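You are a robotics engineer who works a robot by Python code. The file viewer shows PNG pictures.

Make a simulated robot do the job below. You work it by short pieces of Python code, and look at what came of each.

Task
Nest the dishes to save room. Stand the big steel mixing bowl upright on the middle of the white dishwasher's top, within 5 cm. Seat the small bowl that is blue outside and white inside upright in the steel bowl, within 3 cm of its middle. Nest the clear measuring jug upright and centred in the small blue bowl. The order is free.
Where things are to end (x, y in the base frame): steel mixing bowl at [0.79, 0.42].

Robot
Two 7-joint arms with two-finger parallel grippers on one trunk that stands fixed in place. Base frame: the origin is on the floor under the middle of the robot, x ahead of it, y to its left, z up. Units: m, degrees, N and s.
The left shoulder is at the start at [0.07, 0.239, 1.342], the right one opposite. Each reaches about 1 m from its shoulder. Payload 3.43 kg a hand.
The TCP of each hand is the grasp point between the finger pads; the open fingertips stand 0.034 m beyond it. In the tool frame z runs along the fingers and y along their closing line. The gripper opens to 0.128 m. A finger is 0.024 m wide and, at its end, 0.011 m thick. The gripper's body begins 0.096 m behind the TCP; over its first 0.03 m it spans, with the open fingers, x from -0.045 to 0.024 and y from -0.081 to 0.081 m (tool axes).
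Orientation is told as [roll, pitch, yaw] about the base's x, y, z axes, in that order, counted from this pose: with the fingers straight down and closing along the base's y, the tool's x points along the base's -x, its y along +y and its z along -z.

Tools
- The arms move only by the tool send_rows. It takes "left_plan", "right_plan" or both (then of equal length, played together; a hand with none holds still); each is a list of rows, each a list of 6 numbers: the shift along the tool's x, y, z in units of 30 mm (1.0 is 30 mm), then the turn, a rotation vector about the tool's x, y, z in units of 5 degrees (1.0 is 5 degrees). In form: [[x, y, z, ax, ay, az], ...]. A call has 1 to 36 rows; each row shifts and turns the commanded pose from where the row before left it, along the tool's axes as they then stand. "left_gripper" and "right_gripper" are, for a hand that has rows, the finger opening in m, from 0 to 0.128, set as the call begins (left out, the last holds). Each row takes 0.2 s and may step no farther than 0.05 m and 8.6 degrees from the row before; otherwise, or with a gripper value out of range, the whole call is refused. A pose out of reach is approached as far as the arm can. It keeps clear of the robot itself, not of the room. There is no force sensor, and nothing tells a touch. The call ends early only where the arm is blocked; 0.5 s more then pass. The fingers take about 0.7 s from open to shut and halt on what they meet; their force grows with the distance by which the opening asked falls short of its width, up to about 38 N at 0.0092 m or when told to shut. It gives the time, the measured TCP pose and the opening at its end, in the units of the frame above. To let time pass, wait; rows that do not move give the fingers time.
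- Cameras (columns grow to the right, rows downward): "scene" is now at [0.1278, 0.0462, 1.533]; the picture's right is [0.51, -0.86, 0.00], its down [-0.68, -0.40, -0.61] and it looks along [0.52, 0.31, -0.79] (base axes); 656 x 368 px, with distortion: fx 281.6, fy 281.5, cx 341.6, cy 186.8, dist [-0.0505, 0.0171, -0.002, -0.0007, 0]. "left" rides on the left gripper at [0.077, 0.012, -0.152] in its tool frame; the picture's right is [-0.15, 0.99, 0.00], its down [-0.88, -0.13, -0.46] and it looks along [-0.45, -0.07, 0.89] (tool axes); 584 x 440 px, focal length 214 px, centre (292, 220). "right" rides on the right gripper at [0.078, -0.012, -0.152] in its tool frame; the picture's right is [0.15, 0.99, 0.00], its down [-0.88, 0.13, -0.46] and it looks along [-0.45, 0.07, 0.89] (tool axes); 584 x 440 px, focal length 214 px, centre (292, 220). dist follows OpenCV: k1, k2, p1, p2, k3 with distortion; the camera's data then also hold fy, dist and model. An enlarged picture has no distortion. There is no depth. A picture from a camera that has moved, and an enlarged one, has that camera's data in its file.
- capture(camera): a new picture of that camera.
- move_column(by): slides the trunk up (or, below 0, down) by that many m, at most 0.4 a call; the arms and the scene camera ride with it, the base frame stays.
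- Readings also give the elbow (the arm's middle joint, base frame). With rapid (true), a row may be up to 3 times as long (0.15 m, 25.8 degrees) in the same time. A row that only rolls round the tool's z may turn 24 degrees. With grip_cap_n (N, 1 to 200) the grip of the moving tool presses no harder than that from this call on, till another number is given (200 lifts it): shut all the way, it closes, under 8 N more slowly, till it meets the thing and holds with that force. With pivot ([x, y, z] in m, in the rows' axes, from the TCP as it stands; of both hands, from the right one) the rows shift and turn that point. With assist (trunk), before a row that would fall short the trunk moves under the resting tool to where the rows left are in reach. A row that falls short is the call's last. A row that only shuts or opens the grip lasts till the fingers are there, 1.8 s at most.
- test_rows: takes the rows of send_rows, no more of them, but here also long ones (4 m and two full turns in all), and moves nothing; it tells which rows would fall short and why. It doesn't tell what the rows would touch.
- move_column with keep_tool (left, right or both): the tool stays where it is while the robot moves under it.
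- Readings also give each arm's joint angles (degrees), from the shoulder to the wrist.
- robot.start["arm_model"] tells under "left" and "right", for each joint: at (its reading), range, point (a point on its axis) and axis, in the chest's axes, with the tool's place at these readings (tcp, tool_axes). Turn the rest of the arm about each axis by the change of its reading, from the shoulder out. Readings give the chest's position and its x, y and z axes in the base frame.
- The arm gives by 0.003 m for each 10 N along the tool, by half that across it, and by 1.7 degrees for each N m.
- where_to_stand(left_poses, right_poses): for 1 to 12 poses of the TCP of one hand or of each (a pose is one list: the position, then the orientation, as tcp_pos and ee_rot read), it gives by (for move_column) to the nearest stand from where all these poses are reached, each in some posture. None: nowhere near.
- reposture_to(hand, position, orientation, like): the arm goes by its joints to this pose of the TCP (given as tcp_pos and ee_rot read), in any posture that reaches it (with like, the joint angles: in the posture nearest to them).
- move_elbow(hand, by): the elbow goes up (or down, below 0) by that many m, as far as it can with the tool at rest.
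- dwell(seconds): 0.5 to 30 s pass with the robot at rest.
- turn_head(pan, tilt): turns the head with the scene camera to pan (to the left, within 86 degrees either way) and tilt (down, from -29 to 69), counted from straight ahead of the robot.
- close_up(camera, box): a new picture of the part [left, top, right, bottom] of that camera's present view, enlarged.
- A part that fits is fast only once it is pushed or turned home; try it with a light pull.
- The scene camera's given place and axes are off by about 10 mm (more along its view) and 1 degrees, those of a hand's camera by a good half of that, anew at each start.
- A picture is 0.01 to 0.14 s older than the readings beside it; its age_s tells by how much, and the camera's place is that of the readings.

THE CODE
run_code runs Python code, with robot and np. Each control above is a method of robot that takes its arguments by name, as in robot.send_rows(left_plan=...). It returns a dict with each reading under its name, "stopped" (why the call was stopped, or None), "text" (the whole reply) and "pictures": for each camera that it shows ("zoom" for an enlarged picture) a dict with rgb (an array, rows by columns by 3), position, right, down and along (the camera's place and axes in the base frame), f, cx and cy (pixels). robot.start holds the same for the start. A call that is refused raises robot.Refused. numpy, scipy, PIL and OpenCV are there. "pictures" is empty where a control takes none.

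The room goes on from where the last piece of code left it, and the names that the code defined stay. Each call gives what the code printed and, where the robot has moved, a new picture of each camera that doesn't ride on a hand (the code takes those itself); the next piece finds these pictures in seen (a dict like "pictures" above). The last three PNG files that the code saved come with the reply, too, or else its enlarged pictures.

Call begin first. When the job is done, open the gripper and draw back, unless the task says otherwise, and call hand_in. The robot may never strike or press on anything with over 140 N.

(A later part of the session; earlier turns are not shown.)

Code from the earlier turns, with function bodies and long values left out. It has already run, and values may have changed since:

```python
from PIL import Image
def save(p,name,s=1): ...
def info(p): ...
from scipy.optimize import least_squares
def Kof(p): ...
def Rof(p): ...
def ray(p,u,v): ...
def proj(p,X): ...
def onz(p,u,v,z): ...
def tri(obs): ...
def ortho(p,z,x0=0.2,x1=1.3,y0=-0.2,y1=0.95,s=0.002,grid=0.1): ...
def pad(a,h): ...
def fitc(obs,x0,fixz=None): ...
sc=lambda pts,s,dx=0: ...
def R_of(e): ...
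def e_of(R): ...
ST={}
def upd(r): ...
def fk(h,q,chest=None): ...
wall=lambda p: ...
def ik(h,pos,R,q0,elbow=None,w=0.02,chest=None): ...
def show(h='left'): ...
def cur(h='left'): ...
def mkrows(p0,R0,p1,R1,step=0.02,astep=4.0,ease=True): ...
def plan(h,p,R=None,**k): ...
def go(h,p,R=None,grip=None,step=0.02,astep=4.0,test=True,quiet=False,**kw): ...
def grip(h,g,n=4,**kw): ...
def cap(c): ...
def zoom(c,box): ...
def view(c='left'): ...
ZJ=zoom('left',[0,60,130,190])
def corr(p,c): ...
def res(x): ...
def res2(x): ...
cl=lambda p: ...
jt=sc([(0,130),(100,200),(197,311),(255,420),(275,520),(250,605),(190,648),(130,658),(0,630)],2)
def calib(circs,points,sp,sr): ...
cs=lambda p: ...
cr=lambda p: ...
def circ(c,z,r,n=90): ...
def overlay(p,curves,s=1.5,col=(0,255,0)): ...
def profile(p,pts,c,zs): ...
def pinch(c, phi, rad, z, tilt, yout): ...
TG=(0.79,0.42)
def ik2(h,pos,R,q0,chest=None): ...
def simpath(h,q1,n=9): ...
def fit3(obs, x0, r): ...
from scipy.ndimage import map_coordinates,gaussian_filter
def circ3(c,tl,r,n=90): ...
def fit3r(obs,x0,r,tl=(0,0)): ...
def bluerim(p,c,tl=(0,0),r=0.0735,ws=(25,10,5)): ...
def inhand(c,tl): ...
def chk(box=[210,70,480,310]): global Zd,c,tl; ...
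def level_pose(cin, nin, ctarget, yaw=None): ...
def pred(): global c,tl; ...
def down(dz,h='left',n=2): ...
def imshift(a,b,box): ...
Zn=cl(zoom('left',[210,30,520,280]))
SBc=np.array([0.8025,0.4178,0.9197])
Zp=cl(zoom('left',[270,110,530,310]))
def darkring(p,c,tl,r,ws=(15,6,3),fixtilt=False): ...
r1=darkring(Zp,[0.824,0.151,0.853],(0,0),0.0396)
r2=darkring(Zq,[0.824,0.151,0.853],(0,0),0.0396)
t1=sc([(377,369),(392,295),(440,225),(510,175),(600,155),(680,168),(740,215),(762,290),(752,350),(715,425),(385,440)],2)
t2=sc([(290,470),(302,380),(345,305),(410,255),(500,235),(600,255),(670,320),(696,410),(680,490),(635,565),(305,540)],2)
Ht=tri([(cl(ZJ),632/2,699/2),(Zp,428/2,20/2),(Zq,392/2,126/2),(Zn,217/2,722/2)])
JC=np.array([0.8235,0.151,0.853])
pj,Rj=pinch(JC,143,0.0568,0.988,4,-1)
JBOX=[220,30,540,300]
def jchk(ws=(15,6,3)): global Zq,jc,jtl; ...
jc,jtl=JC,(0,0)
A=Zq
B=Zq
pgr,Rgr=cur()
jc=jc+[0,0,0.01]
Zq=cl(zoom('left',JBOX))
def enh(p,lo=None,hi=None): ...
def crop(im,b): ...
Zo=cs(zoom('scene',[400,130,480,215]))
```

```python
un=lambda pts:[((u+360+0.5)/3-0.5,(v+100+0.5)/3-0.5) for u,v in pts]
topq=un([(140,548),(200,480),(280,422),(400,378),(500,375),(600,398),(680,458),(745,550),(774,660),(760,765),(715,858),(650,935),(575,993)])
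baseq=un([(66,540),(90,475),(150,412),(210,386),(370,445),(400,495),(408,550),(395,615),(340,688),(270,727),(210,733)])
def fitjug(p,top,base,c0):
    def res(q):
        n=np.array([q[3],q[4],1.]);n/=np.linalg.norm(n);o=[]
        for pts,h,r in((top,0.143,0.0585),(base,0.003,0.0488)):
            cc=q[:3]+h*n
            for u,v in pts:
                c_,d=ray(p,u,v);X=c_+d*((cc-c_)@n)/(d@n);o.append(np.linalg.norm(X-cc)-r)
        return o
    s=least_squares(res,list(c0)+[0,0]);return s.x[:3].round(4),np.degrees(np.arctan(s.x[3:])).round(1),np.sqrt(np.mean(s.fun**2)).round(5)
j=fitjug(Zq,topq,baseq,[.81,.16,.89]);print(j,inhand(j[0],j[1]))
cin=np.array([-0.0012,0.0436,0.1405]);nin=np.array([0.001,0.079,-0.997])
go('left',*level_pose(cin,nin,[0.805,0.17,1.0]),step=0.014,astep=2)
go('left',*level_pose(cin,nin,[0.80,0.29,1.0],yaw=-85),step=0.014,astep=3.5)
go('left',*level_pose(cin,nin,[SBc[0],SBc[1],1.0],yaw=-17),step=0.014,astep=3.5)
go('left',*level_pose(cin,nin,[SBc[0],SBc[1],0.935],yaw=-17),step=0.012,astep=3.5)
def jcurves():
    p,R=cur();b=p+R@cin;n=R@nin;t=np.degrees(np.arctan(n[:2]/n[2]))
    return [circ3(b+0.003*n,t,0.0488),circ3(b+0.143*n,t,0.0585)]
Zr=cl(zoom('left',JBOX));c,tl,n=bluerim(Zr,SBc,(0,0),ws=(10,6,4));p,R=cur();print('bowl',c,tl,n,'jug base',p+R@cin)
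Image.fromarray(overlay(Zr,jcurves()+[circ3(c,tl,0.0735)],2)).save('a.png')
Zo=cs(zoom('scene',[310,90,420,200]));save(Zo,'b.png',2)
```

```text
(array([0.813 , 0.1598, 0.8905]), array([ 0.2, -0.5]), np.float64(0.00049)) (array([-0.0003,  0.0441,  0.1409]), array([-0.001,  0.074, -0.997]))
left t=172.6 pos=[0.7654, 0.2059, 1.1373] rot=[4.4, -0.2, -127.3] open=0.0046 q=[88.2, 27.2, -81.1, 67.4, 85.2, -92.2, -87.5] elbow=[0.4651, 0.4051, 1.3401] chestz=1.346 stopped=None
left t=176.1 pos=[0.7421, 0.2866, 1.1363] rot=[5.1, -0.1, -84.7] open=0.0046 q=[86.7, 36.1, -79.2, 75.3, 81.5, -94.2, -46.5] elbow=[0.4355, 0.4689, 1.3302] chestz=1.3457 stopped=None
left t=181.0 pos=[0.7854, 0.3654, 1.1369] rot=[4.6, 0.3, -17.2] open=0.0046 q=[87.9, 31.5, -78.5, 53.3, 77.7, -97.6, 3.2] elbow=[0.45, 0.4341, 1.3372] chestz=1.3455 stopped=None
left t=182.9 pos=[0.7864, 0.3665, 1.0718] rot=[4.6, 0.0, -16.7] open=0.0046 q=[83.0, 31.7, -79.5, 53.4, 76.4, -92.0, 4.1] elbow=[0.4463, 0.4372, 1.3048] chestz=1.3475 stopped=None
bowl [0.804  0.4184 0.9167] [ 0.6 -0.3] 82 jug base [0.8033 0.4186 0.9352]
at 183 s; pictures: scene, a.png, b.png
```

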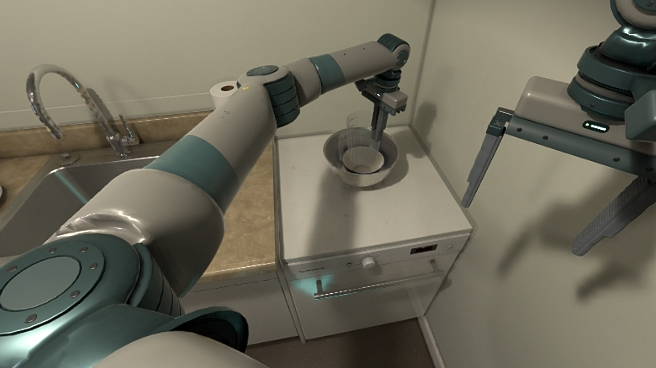

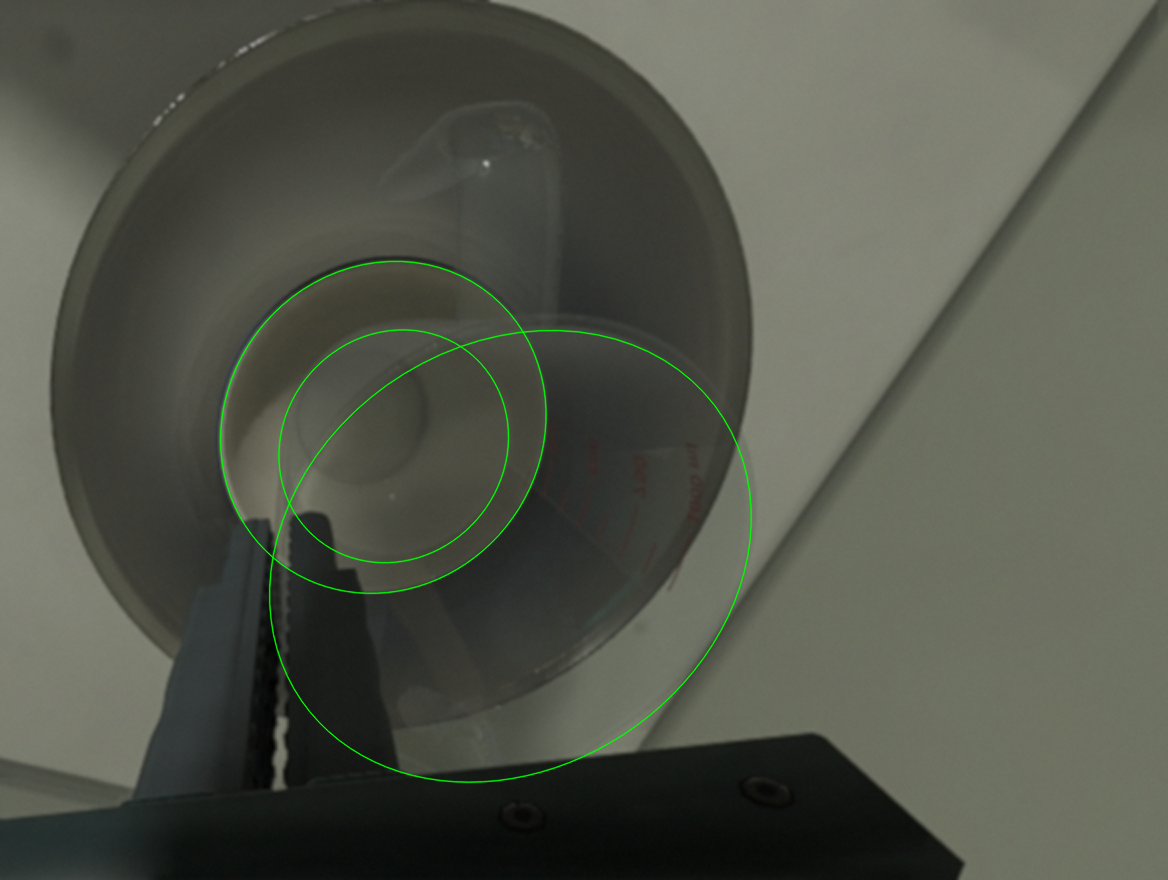

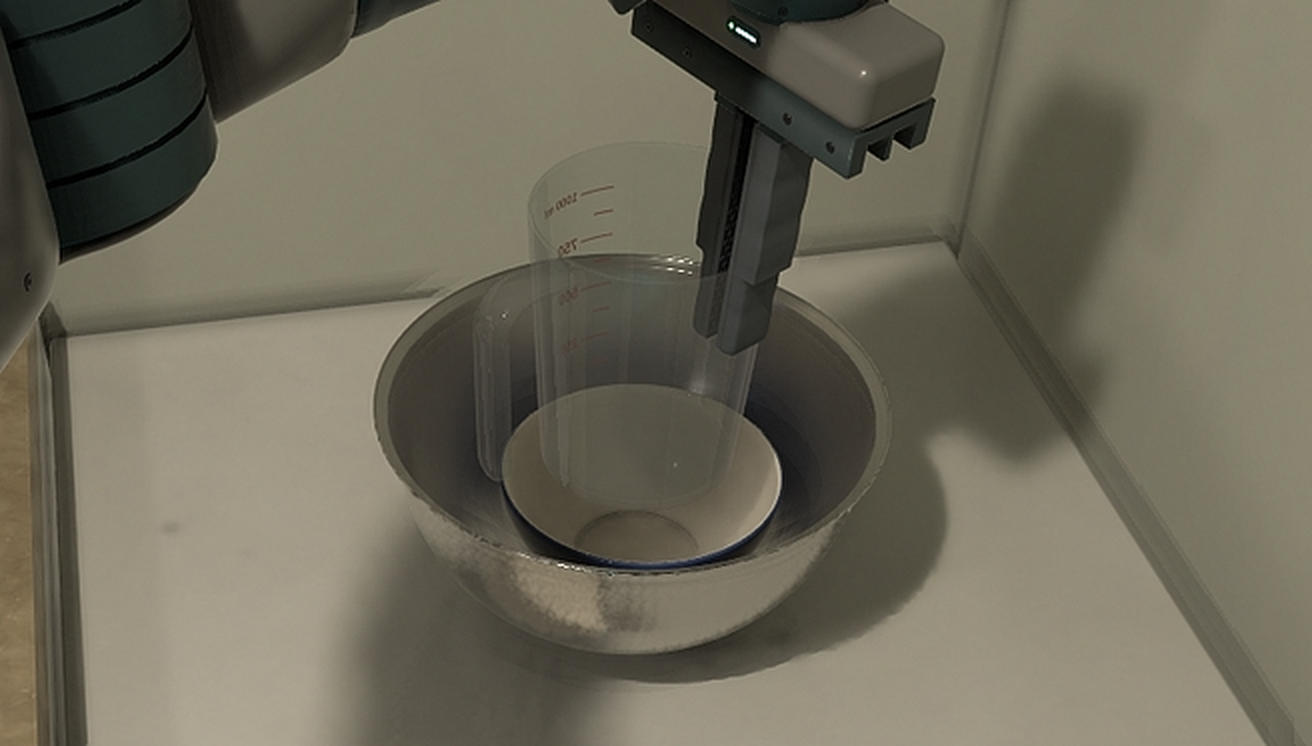

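```python
nj=np.r_[np.tan(np.radians(j[1])),1];nj/=np.linalg.norm(nj)
jcam=Rof(Zq)@(j[0]-Zq['position']);ncam=Rof(Zq)@nj
def rel(show_=None):
    global Zr,c,tl,jb_,jt_
    Zr=cl(zoom('left',JBOX));c,tl,n=bluerim(Zr,SBc,(0,0),ws=(10,6,4))
    Ri=np.linalg.inv(Rof(Zr));jb_=Zr['position']+Ri@jcam;nn=Ri@ncam;jt_=np.degrees(np.arctan(nn[:2]/nn[2]))
    print('  bowl',c,tl,n,'jug base',jb_,jt_.round(1),'jug-bowl',(jb_-c).round(4))
    if show_: Image.fromarray(overlay(Zr,[circ3(jb_+0.003*nn,jt_,0.0488),circ3(jb_+0.143*nn,jt_,0.0585),circ3(c,tl,0.0735)],2)).save(show_)
rel()
p,R=cur();go('left',p+[0,0,-0.035],R,step=0.008);rel('a.png')
save(enh(Zr),'b.png',2)
Zo=cs(zoom('scene',[310,100,420,200]));save(Zo,'c.png',2)
```

```text
bowl [0.804  0.4185 0.9156] [-0.1 -1. ] 86 jug base [0.8013 0.4208 0.9349] [-0.  -0.3] jug-bowl [-0.0027  0.0023  0.0193]
left t=184.8 pos=[0.7866, 0.3654, 1.0381] rot=[4.6, 0.0, -16.7] open=0.0046 q=[80.1, 31.2, -79.3, 52.6, 75.2, -89.3, 3.9] elbow=[0.4481, 0.4331, 1.2862] chestz=1.3475 stopped=None
  bowl [0.8037 0.4177 0.917 ] [0.5 0.1] 86 jug base [0.8006 0.4189 0.8992] [-0.1 -0.4] jug-bowl [-0.0031  0.0012 -0.0178]
at 185 s; pictures: scene, a.png, b.png, c.png
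```

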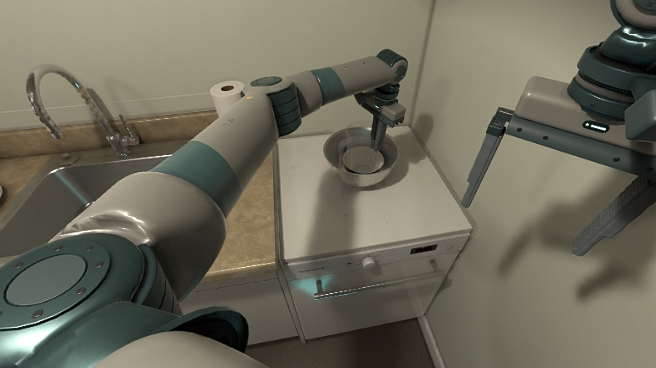

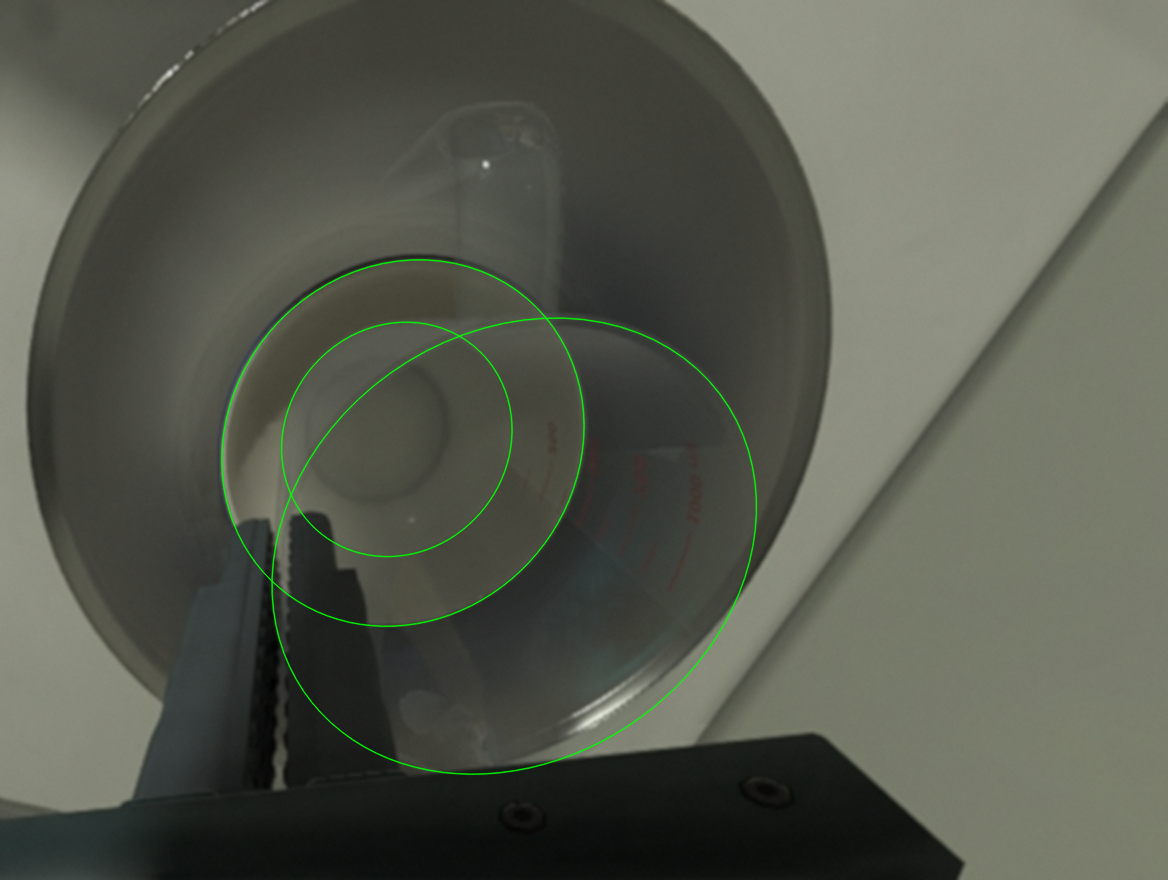

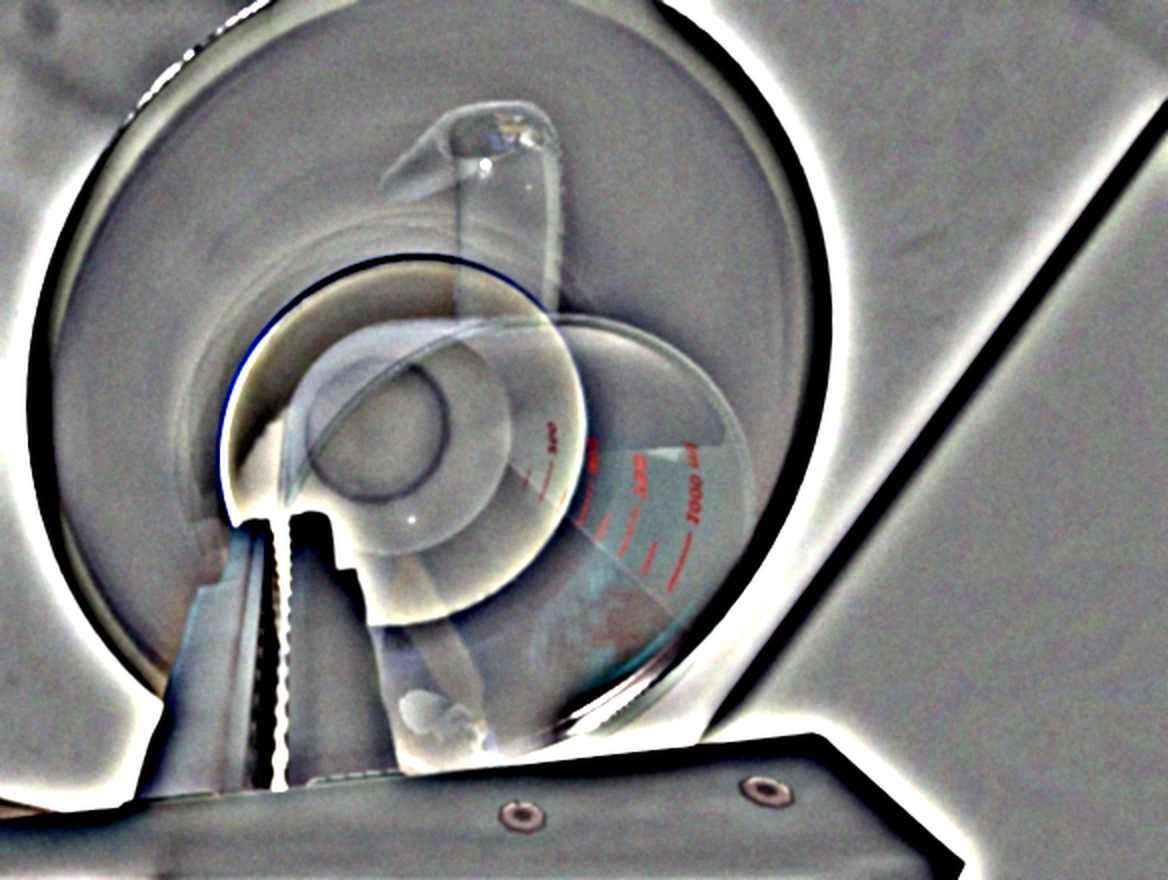

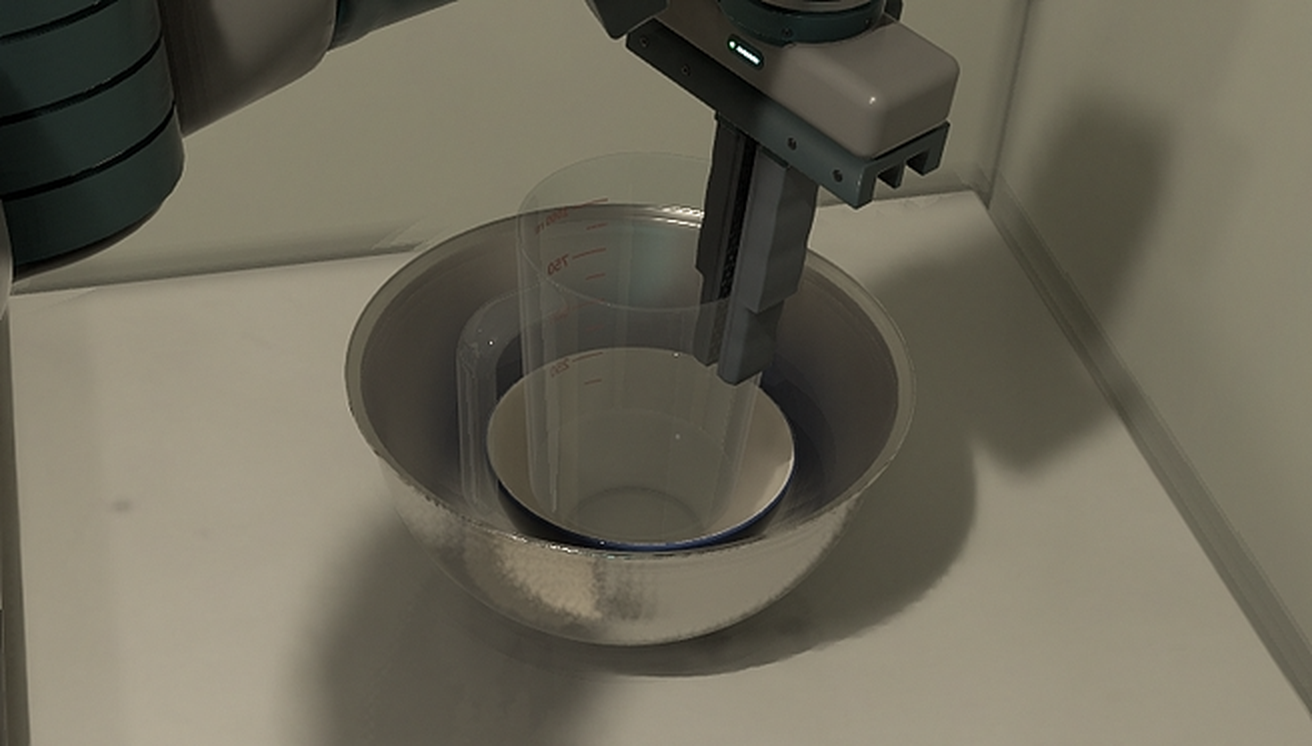

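```python
def shift(d,n=2,h='left'):
    p,R=cur(h);row=list(map(float,R.T@np.array(d)/n/0.03))+[0,0,0]
    upd(robot.send_rows(**{h+'_plan':[row]*n+[[0]*6]}));show(h)
shift([0.0023,-0.0012,-0.006],3);rel()
zc=cur()[0][2];e0=np.array(ST['left_ee_rot'])
for i in range(1,13):
    p,R=down(0.002);zc-=0.002
    print(i,'cmd',round(zc,4),'meas',p,ST['left_ee_rot'],ST['left_opening']);rel()
    if np.abs(np.array(ST['left_ee_rot'])-e0).max()>0.25 or p[2]-zc>0.003: break
rel('a.png');save(enh(Zr),'b.png',2)
Zo=cs(zoom('scene',[310,100,420,200]));save(Zo,'c.png',2)
```

```text
left t=185.8 pos=[0.7889, 0.3658, 1.0309] rot=[4.6, 0.0, -16.7] open=0.0046 q=[79.7, 30.6, -79.3, 51.2, 75.0, -88.7, 3.2] elbow=[0.4492, 0.43, 1.2841] chestz=1.3475 stopped=None
  bowl [0.8029 0.4187 0.9173] [ 0.1 -0.7] 90 jug base [0.8022 0.42   0.893 ] [ 0.  -0.4] jug-bowl [-0.0007  0.0013 -0.0243]
1 cmd 1.0289 meas [0.7883 0.365  1.0279] [4.6, 0.0, -16.7] 0.0046
  bowl [0.8042 0.4181 0.9171] [ 0.2 -0.8] 83 jug base [0.8031 0.4191 0.8903] [-0.  -0.3] jug-bowl [-0.0011  0.001  -0.0268]
2 cmd 1.0269 meas [0.7876 0.3648 1.0264] [4.6, 0.0, -16.7] 0.0046
  bowl [0.8039 0.4182 0.9167] [-0.1 -1.7] 82 jug base [0.8029 0.4192 0.889 ] [-0.  -0.3] jug-bowl [-0.001   0.001  -0.0277]
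3 cmd 1.0249 meas [0.7888 0.3643 1.0243] [4.6, 0.0, -16.7] 0.0046
  bowl [0.8036 0.417  0.9173] [-0.3 -0.8] 86 jug base [0.8034 0.4168 0.888 ] [-0.2 -0.3] jug-bowl [-0.0002 -0.0002 -0.0293]
4 cmd 1.0229 meas [0.7867 0.3648 1.0223] [4.6, 0.0, -16.7] 0.0046
  bowl [0.8036 0.4169 0.918 ] [ 0.1 -0.7] 87 jug base [0.8024 0.4175 0.8849] [-0.  -0.3] jug-bowl [-0.0012  0.0006 -0.0331]
5 cmd 1.0209 meas [0.7877 0.3648 1.0203] [4.6, 0.0, -16.7] 0.0046
  bowl [0.8038 0.4184 0.9173] [ 0.1 -0.2] 88 jug base [0.8029 0.4186 0.8829] [-0.1 -0.3] jug-bowl [-0.0009  0.0002 -0.0344]
6 cmd 1.0189 meas [0.7872 0.3647 1.0177] [4.6, 0.0, -16.7] 0.0046
  bowl [0.8044 0.4182 0.9189] [-0.  -0.2] 88 jug base [0.8035 0.4183 0.882 ] [-0.1 -0.4] jug-bowl [-0.0009  0.0001 -0.0369]
7 cmd 1.0169 meas [0.7875 0.3644 1.0159] [4.6, 0.0, -16.7] 0.0046
  bowl [0.8044 0.4195 0.9179] [ 0.2 -1.4] 89 jug base [0.8027 0.4204 0.8794] [-0.1 -0.5] jug-bowl [-0.0017  0.0009 -0.0385]
8 cmd 1.0149 meas [0.7885 0.3636 1.0152] [4.7, 0.1, -16.6] 0.0046
  bowl [0.8027 0.4173 0.9181] [ 0.1 -0.6] 90 jug base [0.8014 0.4172 0.8782] [-0.  -0.4] jug-bowl [-0.0013 -0.0001 -0.0399]
9 cmd 1.0129 meas [0.7886 0.3634 1.015 ] [4.8, 0.1, -16.6] 0.0046
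  bowl [0.8028 0.4173 0.918 ] [ 0.1 -0.7] 93 jug base [0.8015 0.4172 0.8781] [-0.  -0.5] jug-bowl [-0.0013 -0.0001 -0.0399]
10 cmd 1.0109 meas [0.7874 0.3642 1.0149] [5.0, 0.0, -16.7] 0.0046
  bowl [0.8042 0.4185 0.9186] [ 0.5 -1.1] 89 jug base [0.8025 0.4187 0.8783] [-0.2 -0.8] jug-bowl [-0.0017  0.0002 -0.0403]
  bowl [0.8041 0.4186 0.9186] [ 0.3 -0.7] 92 jug base [0.8025 0.4187 0.8783] [-0.2 -0.8] jug-bowl [-0.0016  0.0001 -0.0403]
at 193 s; pictures: scene, a.png, b.png, c.png
```

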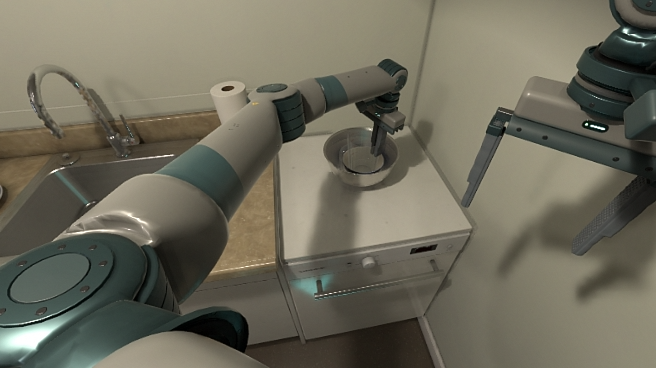

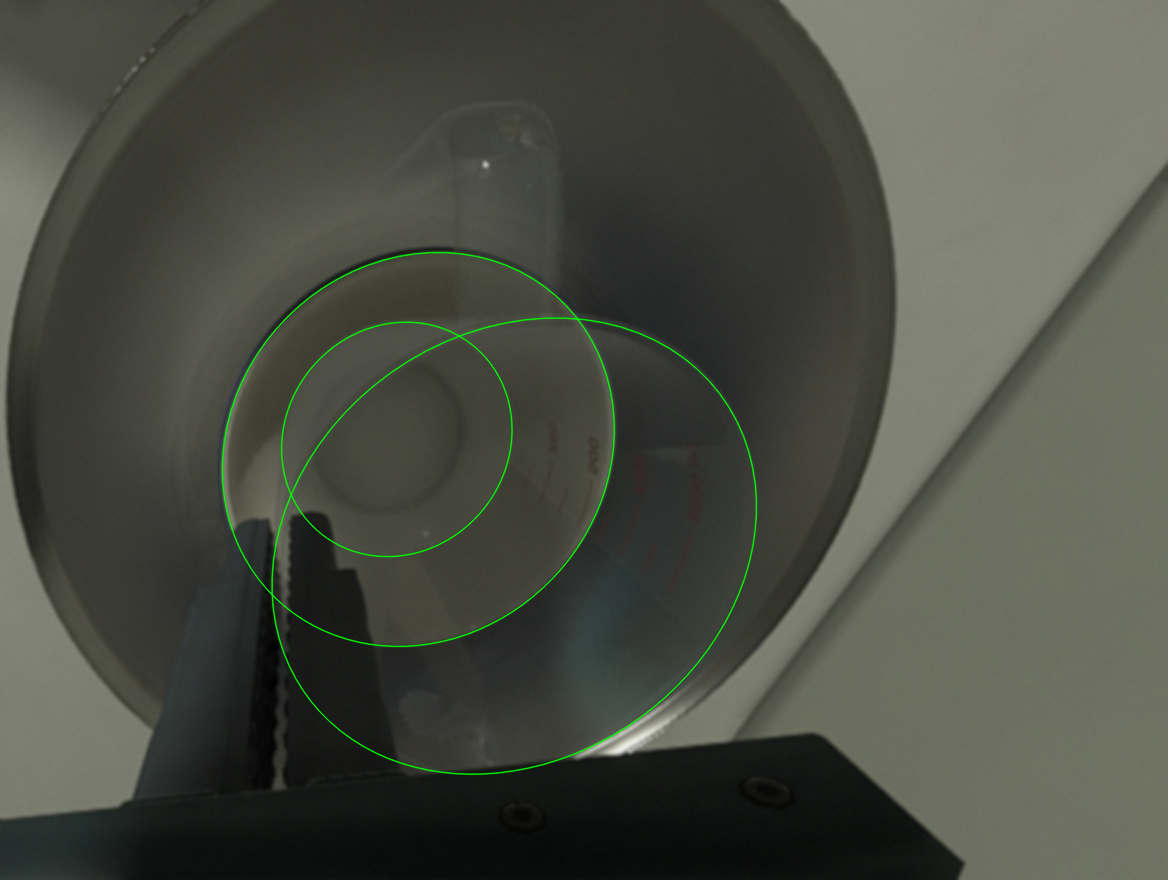

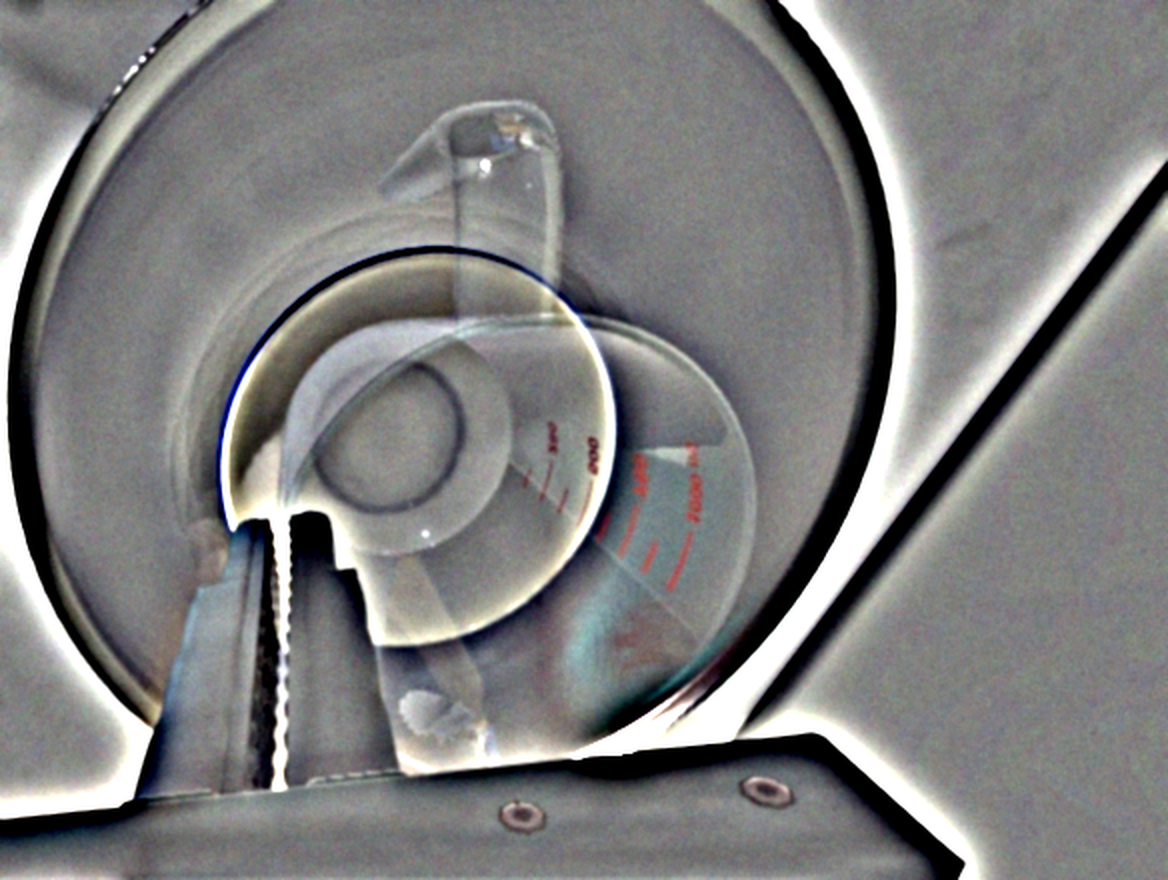

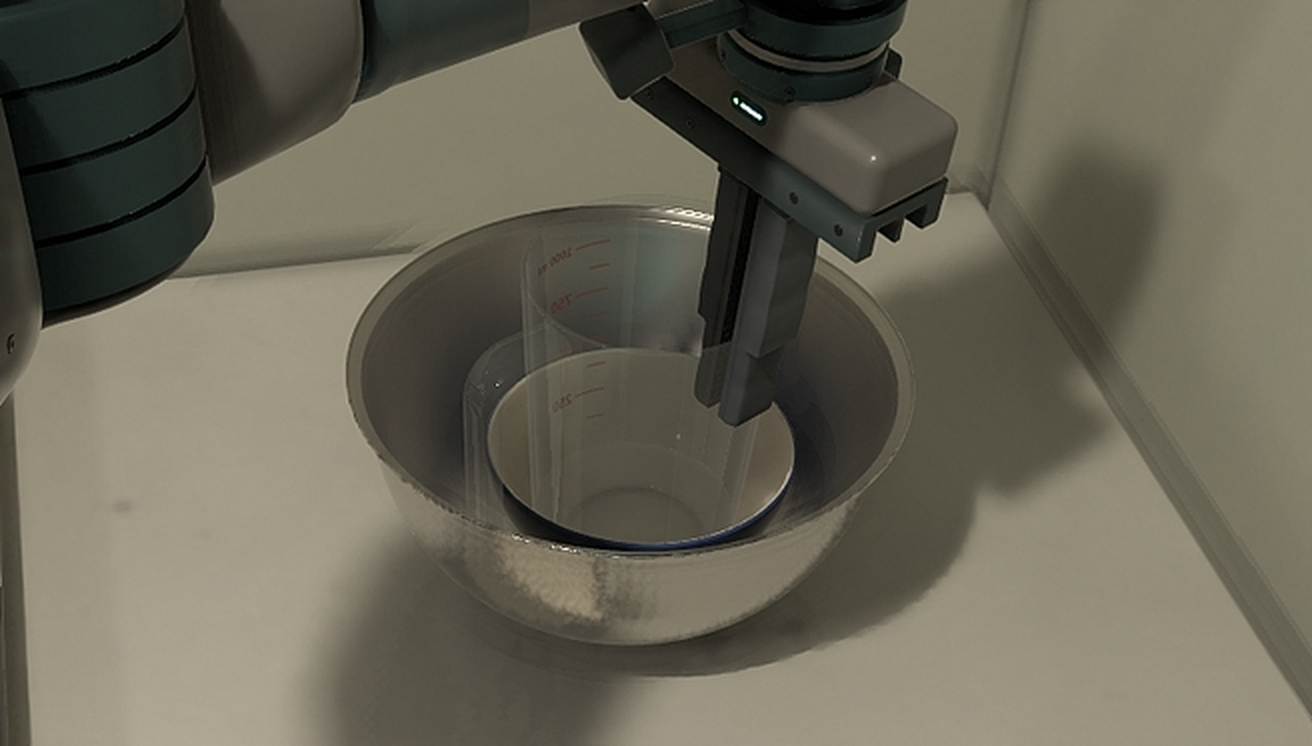

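```python
p,R=down(-0.003);show();rel();B=Zr
grip('left',0.012,n=4)
grip('left',0.035,n=4)
upd(robot.dwell(seconds=1.5))
rel('a.png');save(enh(Zr),'b.png',2)
Zo=cs(zoom('scene',[310,100,420,200]));save(Zo,'c.png',2)
```

```text
left t=193.5 pos=[0.7871, 0.3636, 1.0138] rot=[4.8, 0.1, -16.7] open=0.0046 q=[78.4, 30.1, -79.2, 50.5, 74.2, -87.5, 3.2] elbow=[0.4516, 0.4256, 1.2772] chestz=1.3468 stopped=None
  bowl [0.8045 0.4181 0.918 ] [ 0.2 -0.4] 93 jug base [0.803  0.4183 0.8774] [-0.1 -0.6] jug-bowl [-0.0015  0.0002 -0.0406]
left t=194.7 pos=[0.787, 0.3653, 1.0149] rot=[4.7, 0.1, -16.7] open=0.0115 q=[78.3, 30.2, -79.2, 50.5, 74.3, -87.5, 3.1] elbow=[0.4516, 0.4256, 1.2772] chestz=1.3476 stopped=None
left t=195.9 pos=[0.787, 0.3651, 1.0154] rot=[4.6, 0.1, -16.7] open=0.0345 q=[78.4, 30.2, -79.1, 50.3, 74.4, -87.5, 3.0] elbow=[0.4516, 0.4256, 1.2772] chestz=1.3476 stopped=None
  bowl [0.8038 0.4178 0.9204] [ 0.2 -0.6] 104 jug base [0.8023 0.4186 0.8791] [-0.1 -0.3] jug-bowl [-0.0015  0.0008 -0.0413]
at 197 s; pictures: scene, a.png, b.png, c.png
```

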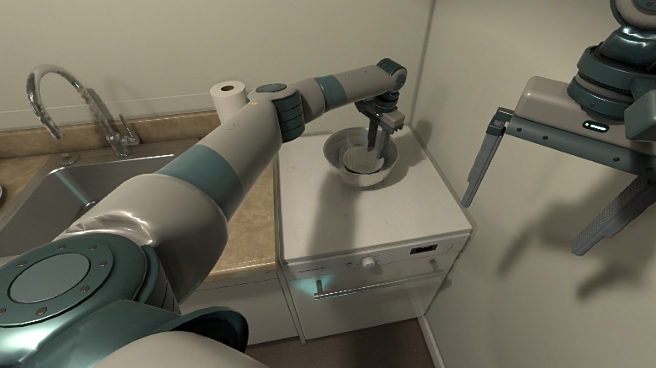

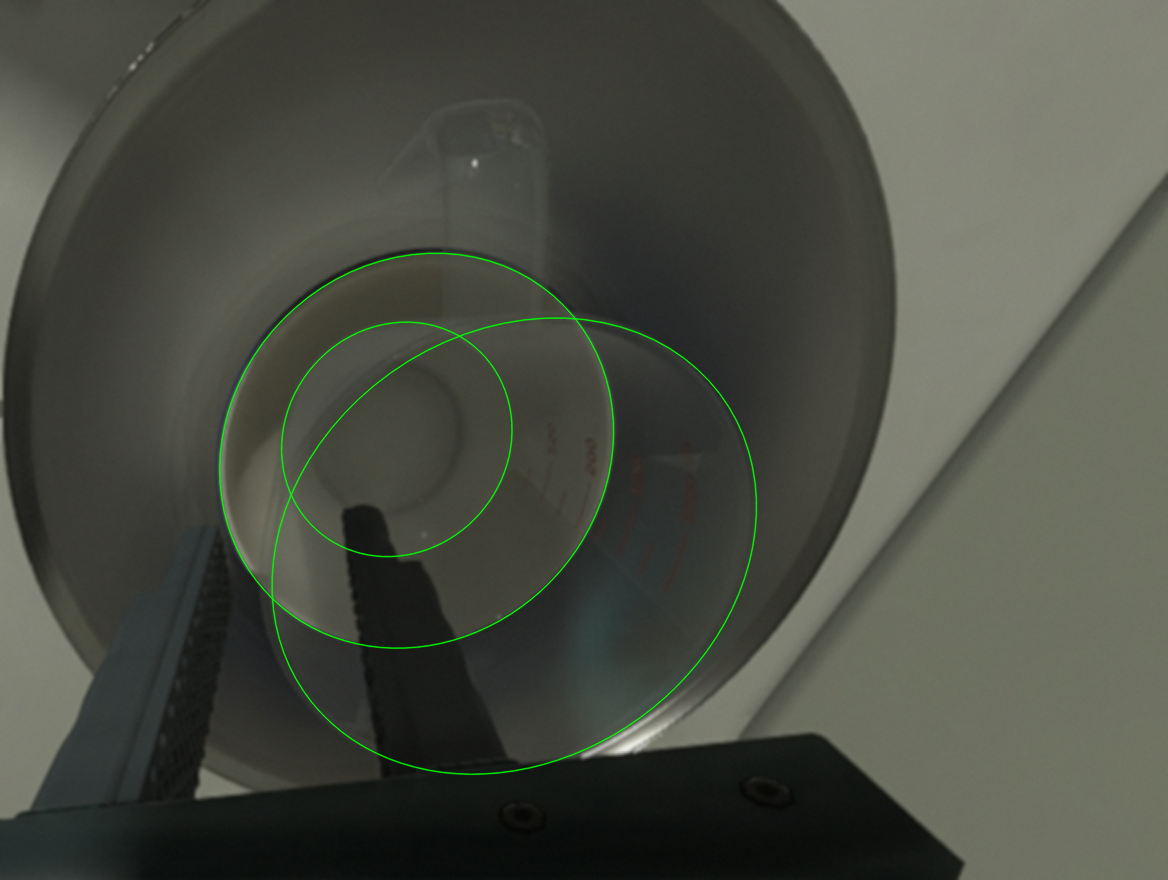

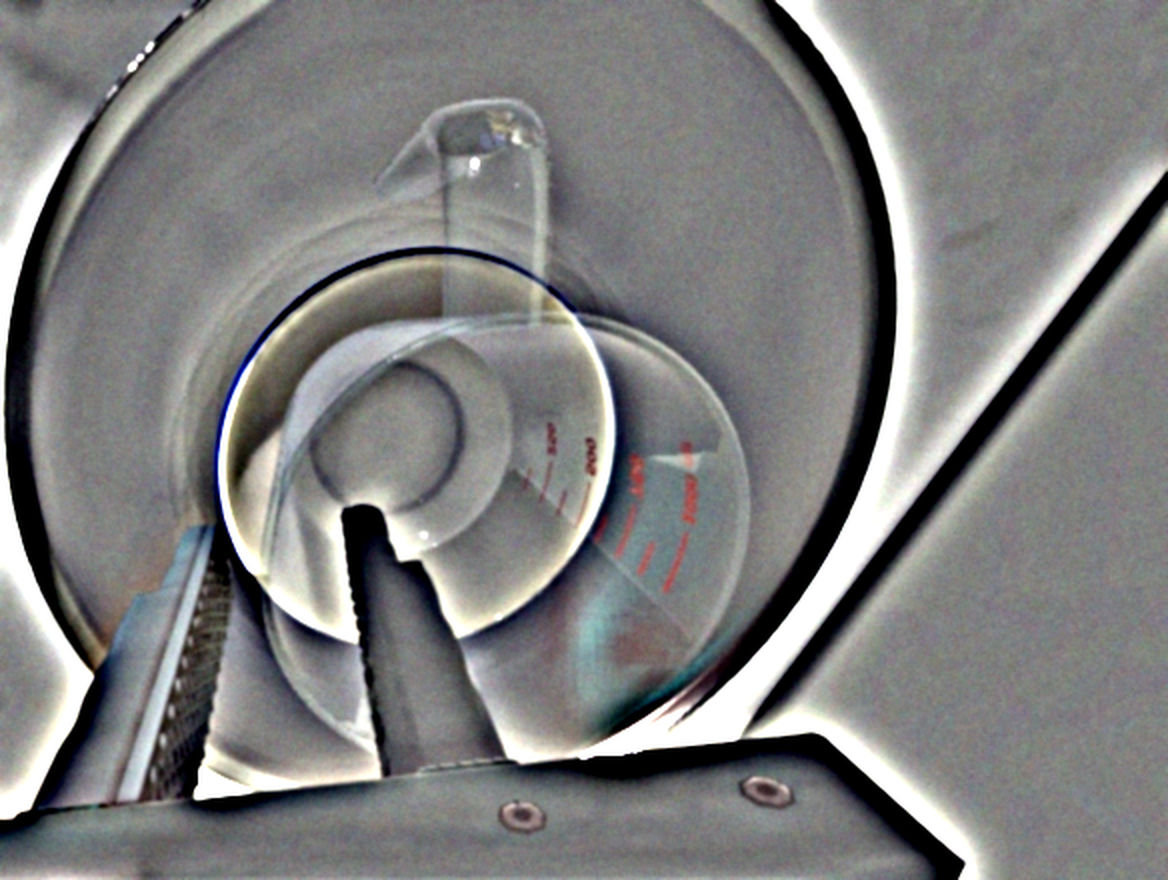

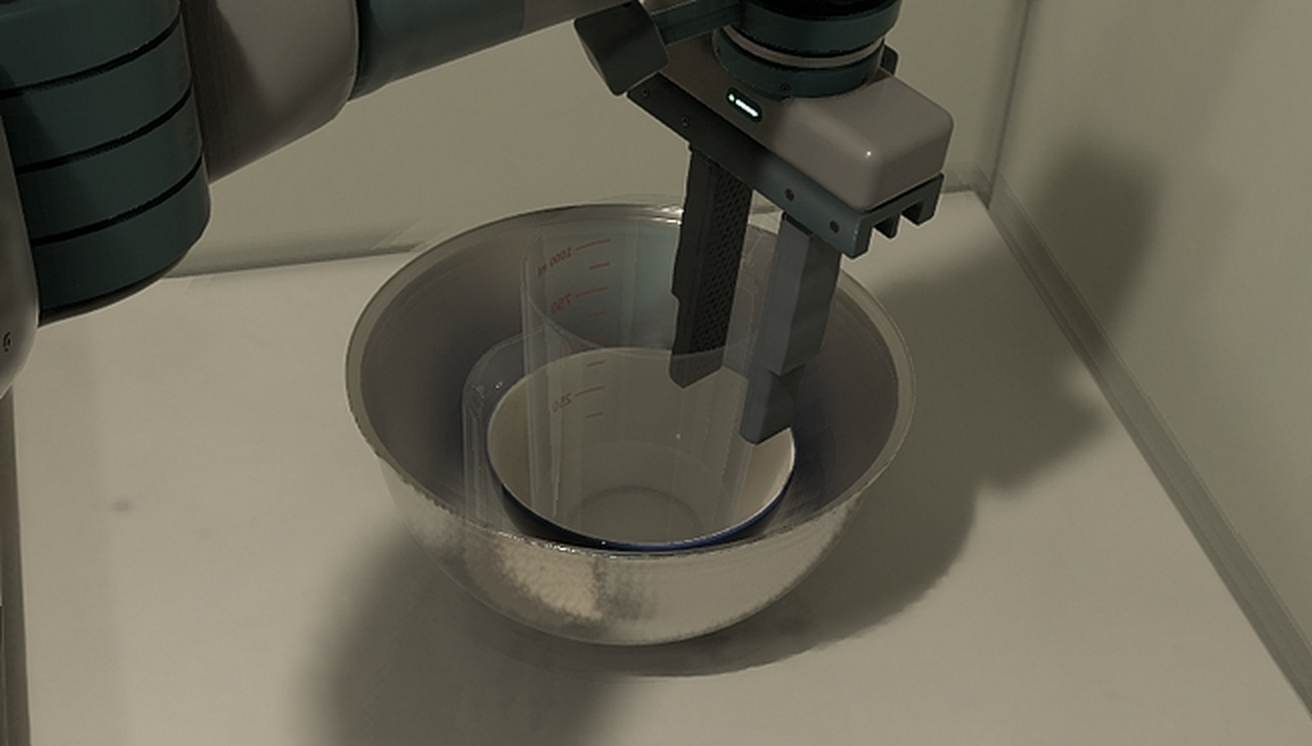

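```python
p,R=cur();go('left',p-R[:,2]*0.09,R,step=0.012)
go('left',[0.765,0.38,1.15],[0,-3,-17],grip=0.128)
Zt=cl(zoom('left',[200,70,440,260]));c,tl,n=bluerim(Zt,SBc,(0,0),ws=(12,6,4));print(c,tl,n)
go('left',[0.56,0.46,1.27],[0,0,0])
Za=cs(zoom('scene',[310,100,420,200]))
upd(robot.dwell(seconds=10))
Zo=cs(zoom('scene',[310,100,420,200]))
print('change over 10 s',imshift(Za,Zo,(220,90,400,280)))
Image.fromarray(overlay(Zt,[circ(TG,0.973,0.129),circ(c,0.878+0.003,0.0488),circ(c,0.878+0.143,0.0585)],2)).save('a.png')
save(enh(Zt),'b.png',2)
save(Zo,'c.png',2)
```

```text
left t=199.8 pos=[0.7858, 0.3579, 1.1015] rot=[4.6, 0.1, -16.7] open=0.0345 q=[85.3, 31.3, -79.0, 54.1, 76.9, -94.9, 5.0] elbow=[0.4543, 0.4342, 1.3192] chestz=1.3446 stopped=None
left t=201.2 pos=[0.7648, 0.379, 1.1521] rot=[0.0, -3.0, -17.0] open=0.128 q=[86.8, 37.9, -75.4, 61.3, 81.2, -96.7, 5.4] elbow=[0.4269, 0.4781, 1.3377] chestz=1.3493 stopped=None
[0.8038 0.4174 0.9188] [-0.2 -0.4] 102
left t=204.6 pos=[0.5592, 0.4623, 1.2688] rot=[-0.2, -0.2, -0.1] open=0.128 q=[102.8, 65.0, -81.9, 97.8, 98.2, -108.4, 34.5] elbow=[0.2733, 0.6138, 1.3963] chestz=1.3451 stopped=None
change over 10 s [-0.   -0.15]
at 215 s; pictures: scene, a.png, b.png, c.png
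```

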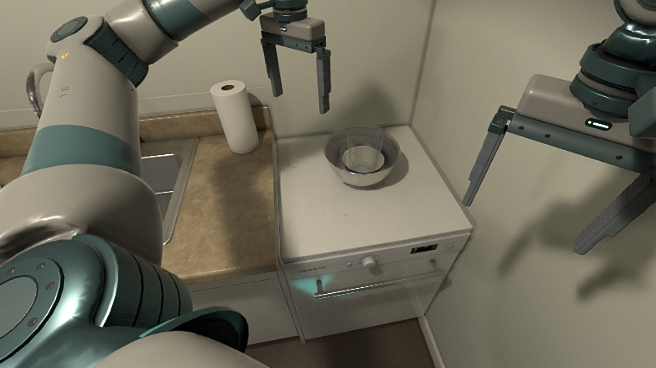

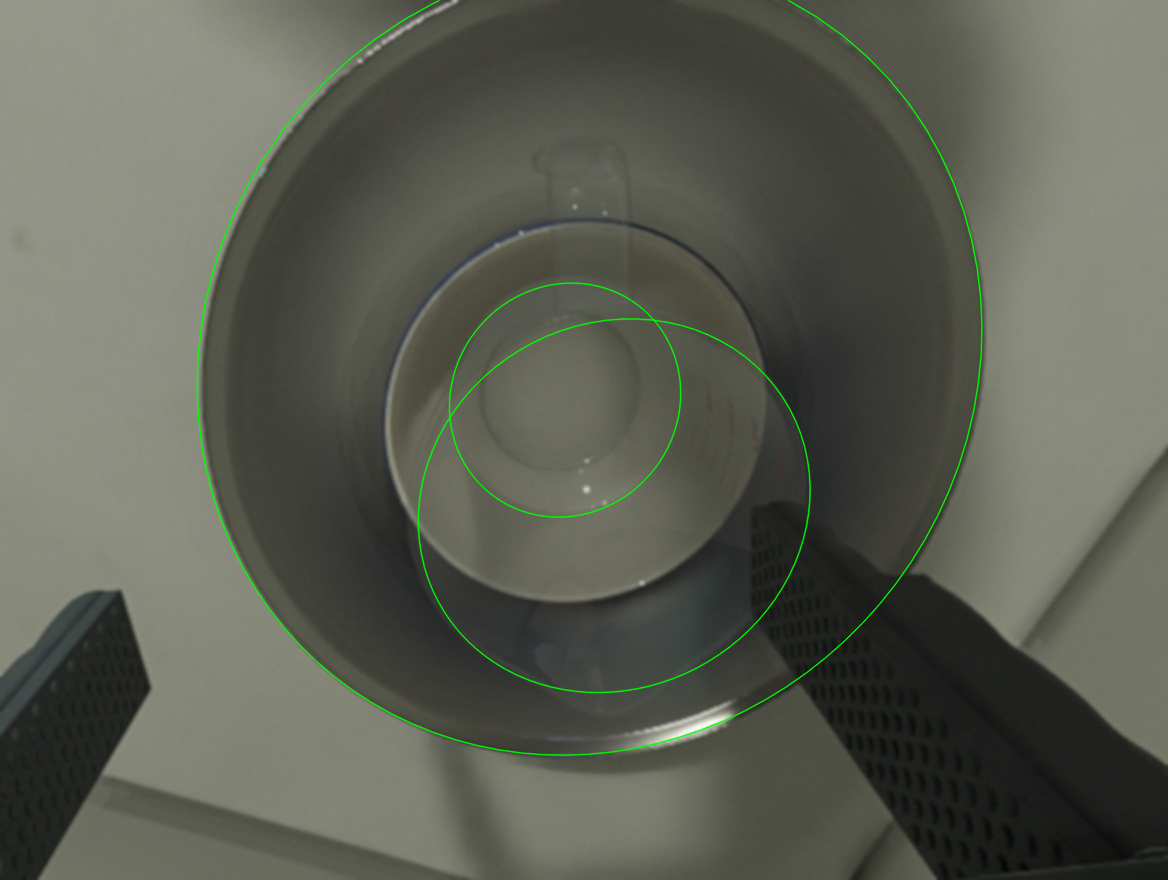

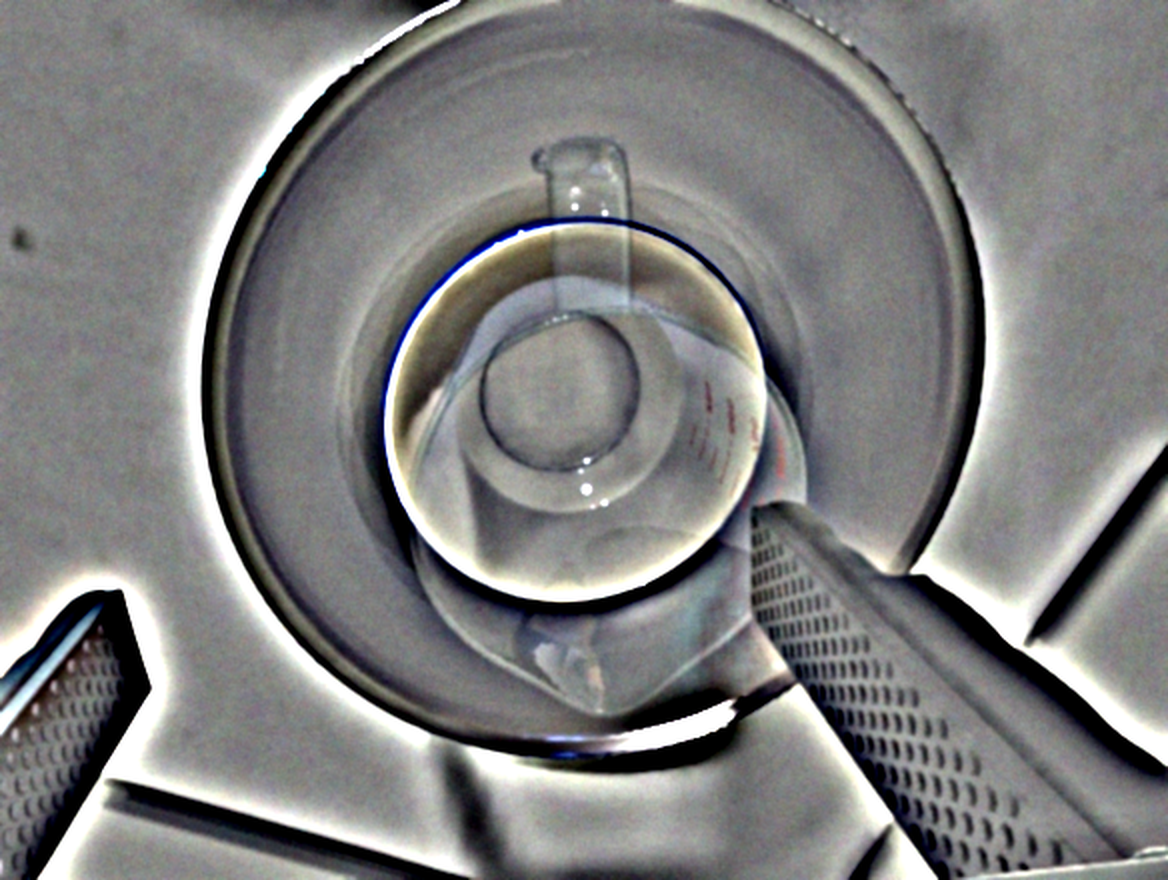

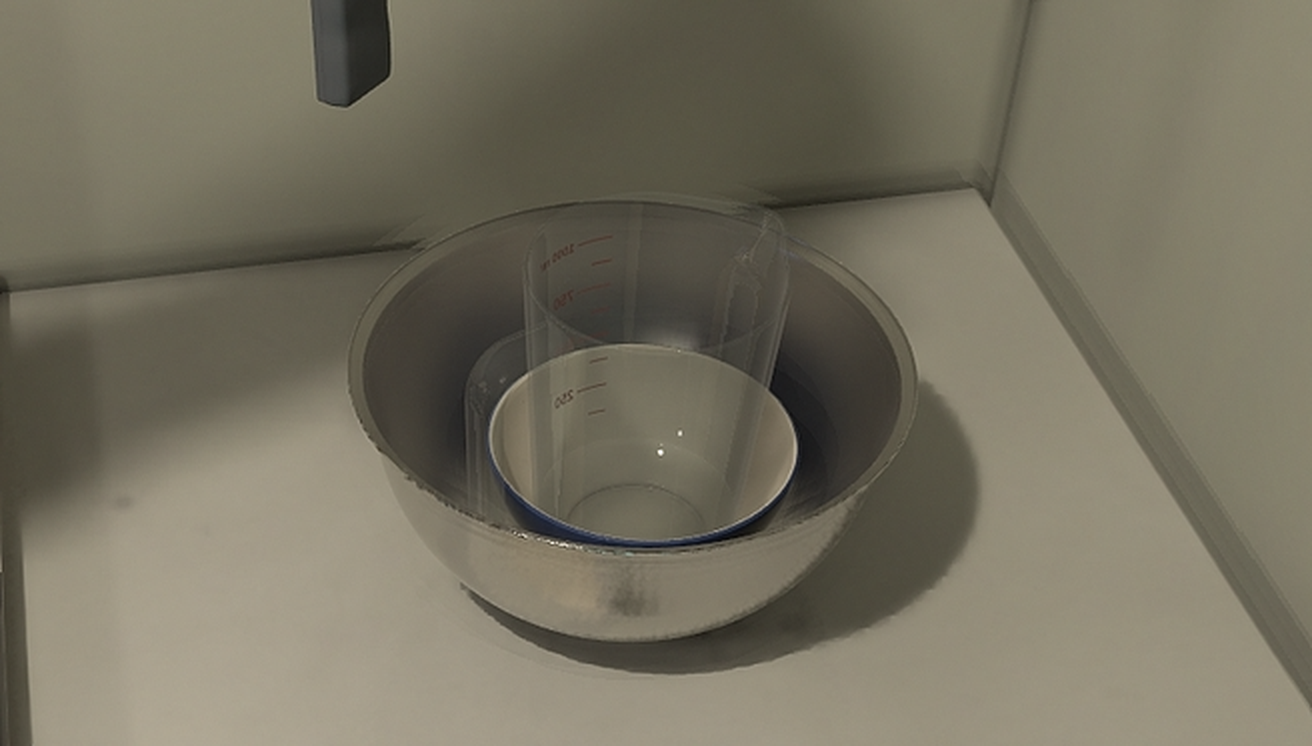

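Request:
hand_in()

```text
Handed in.
```

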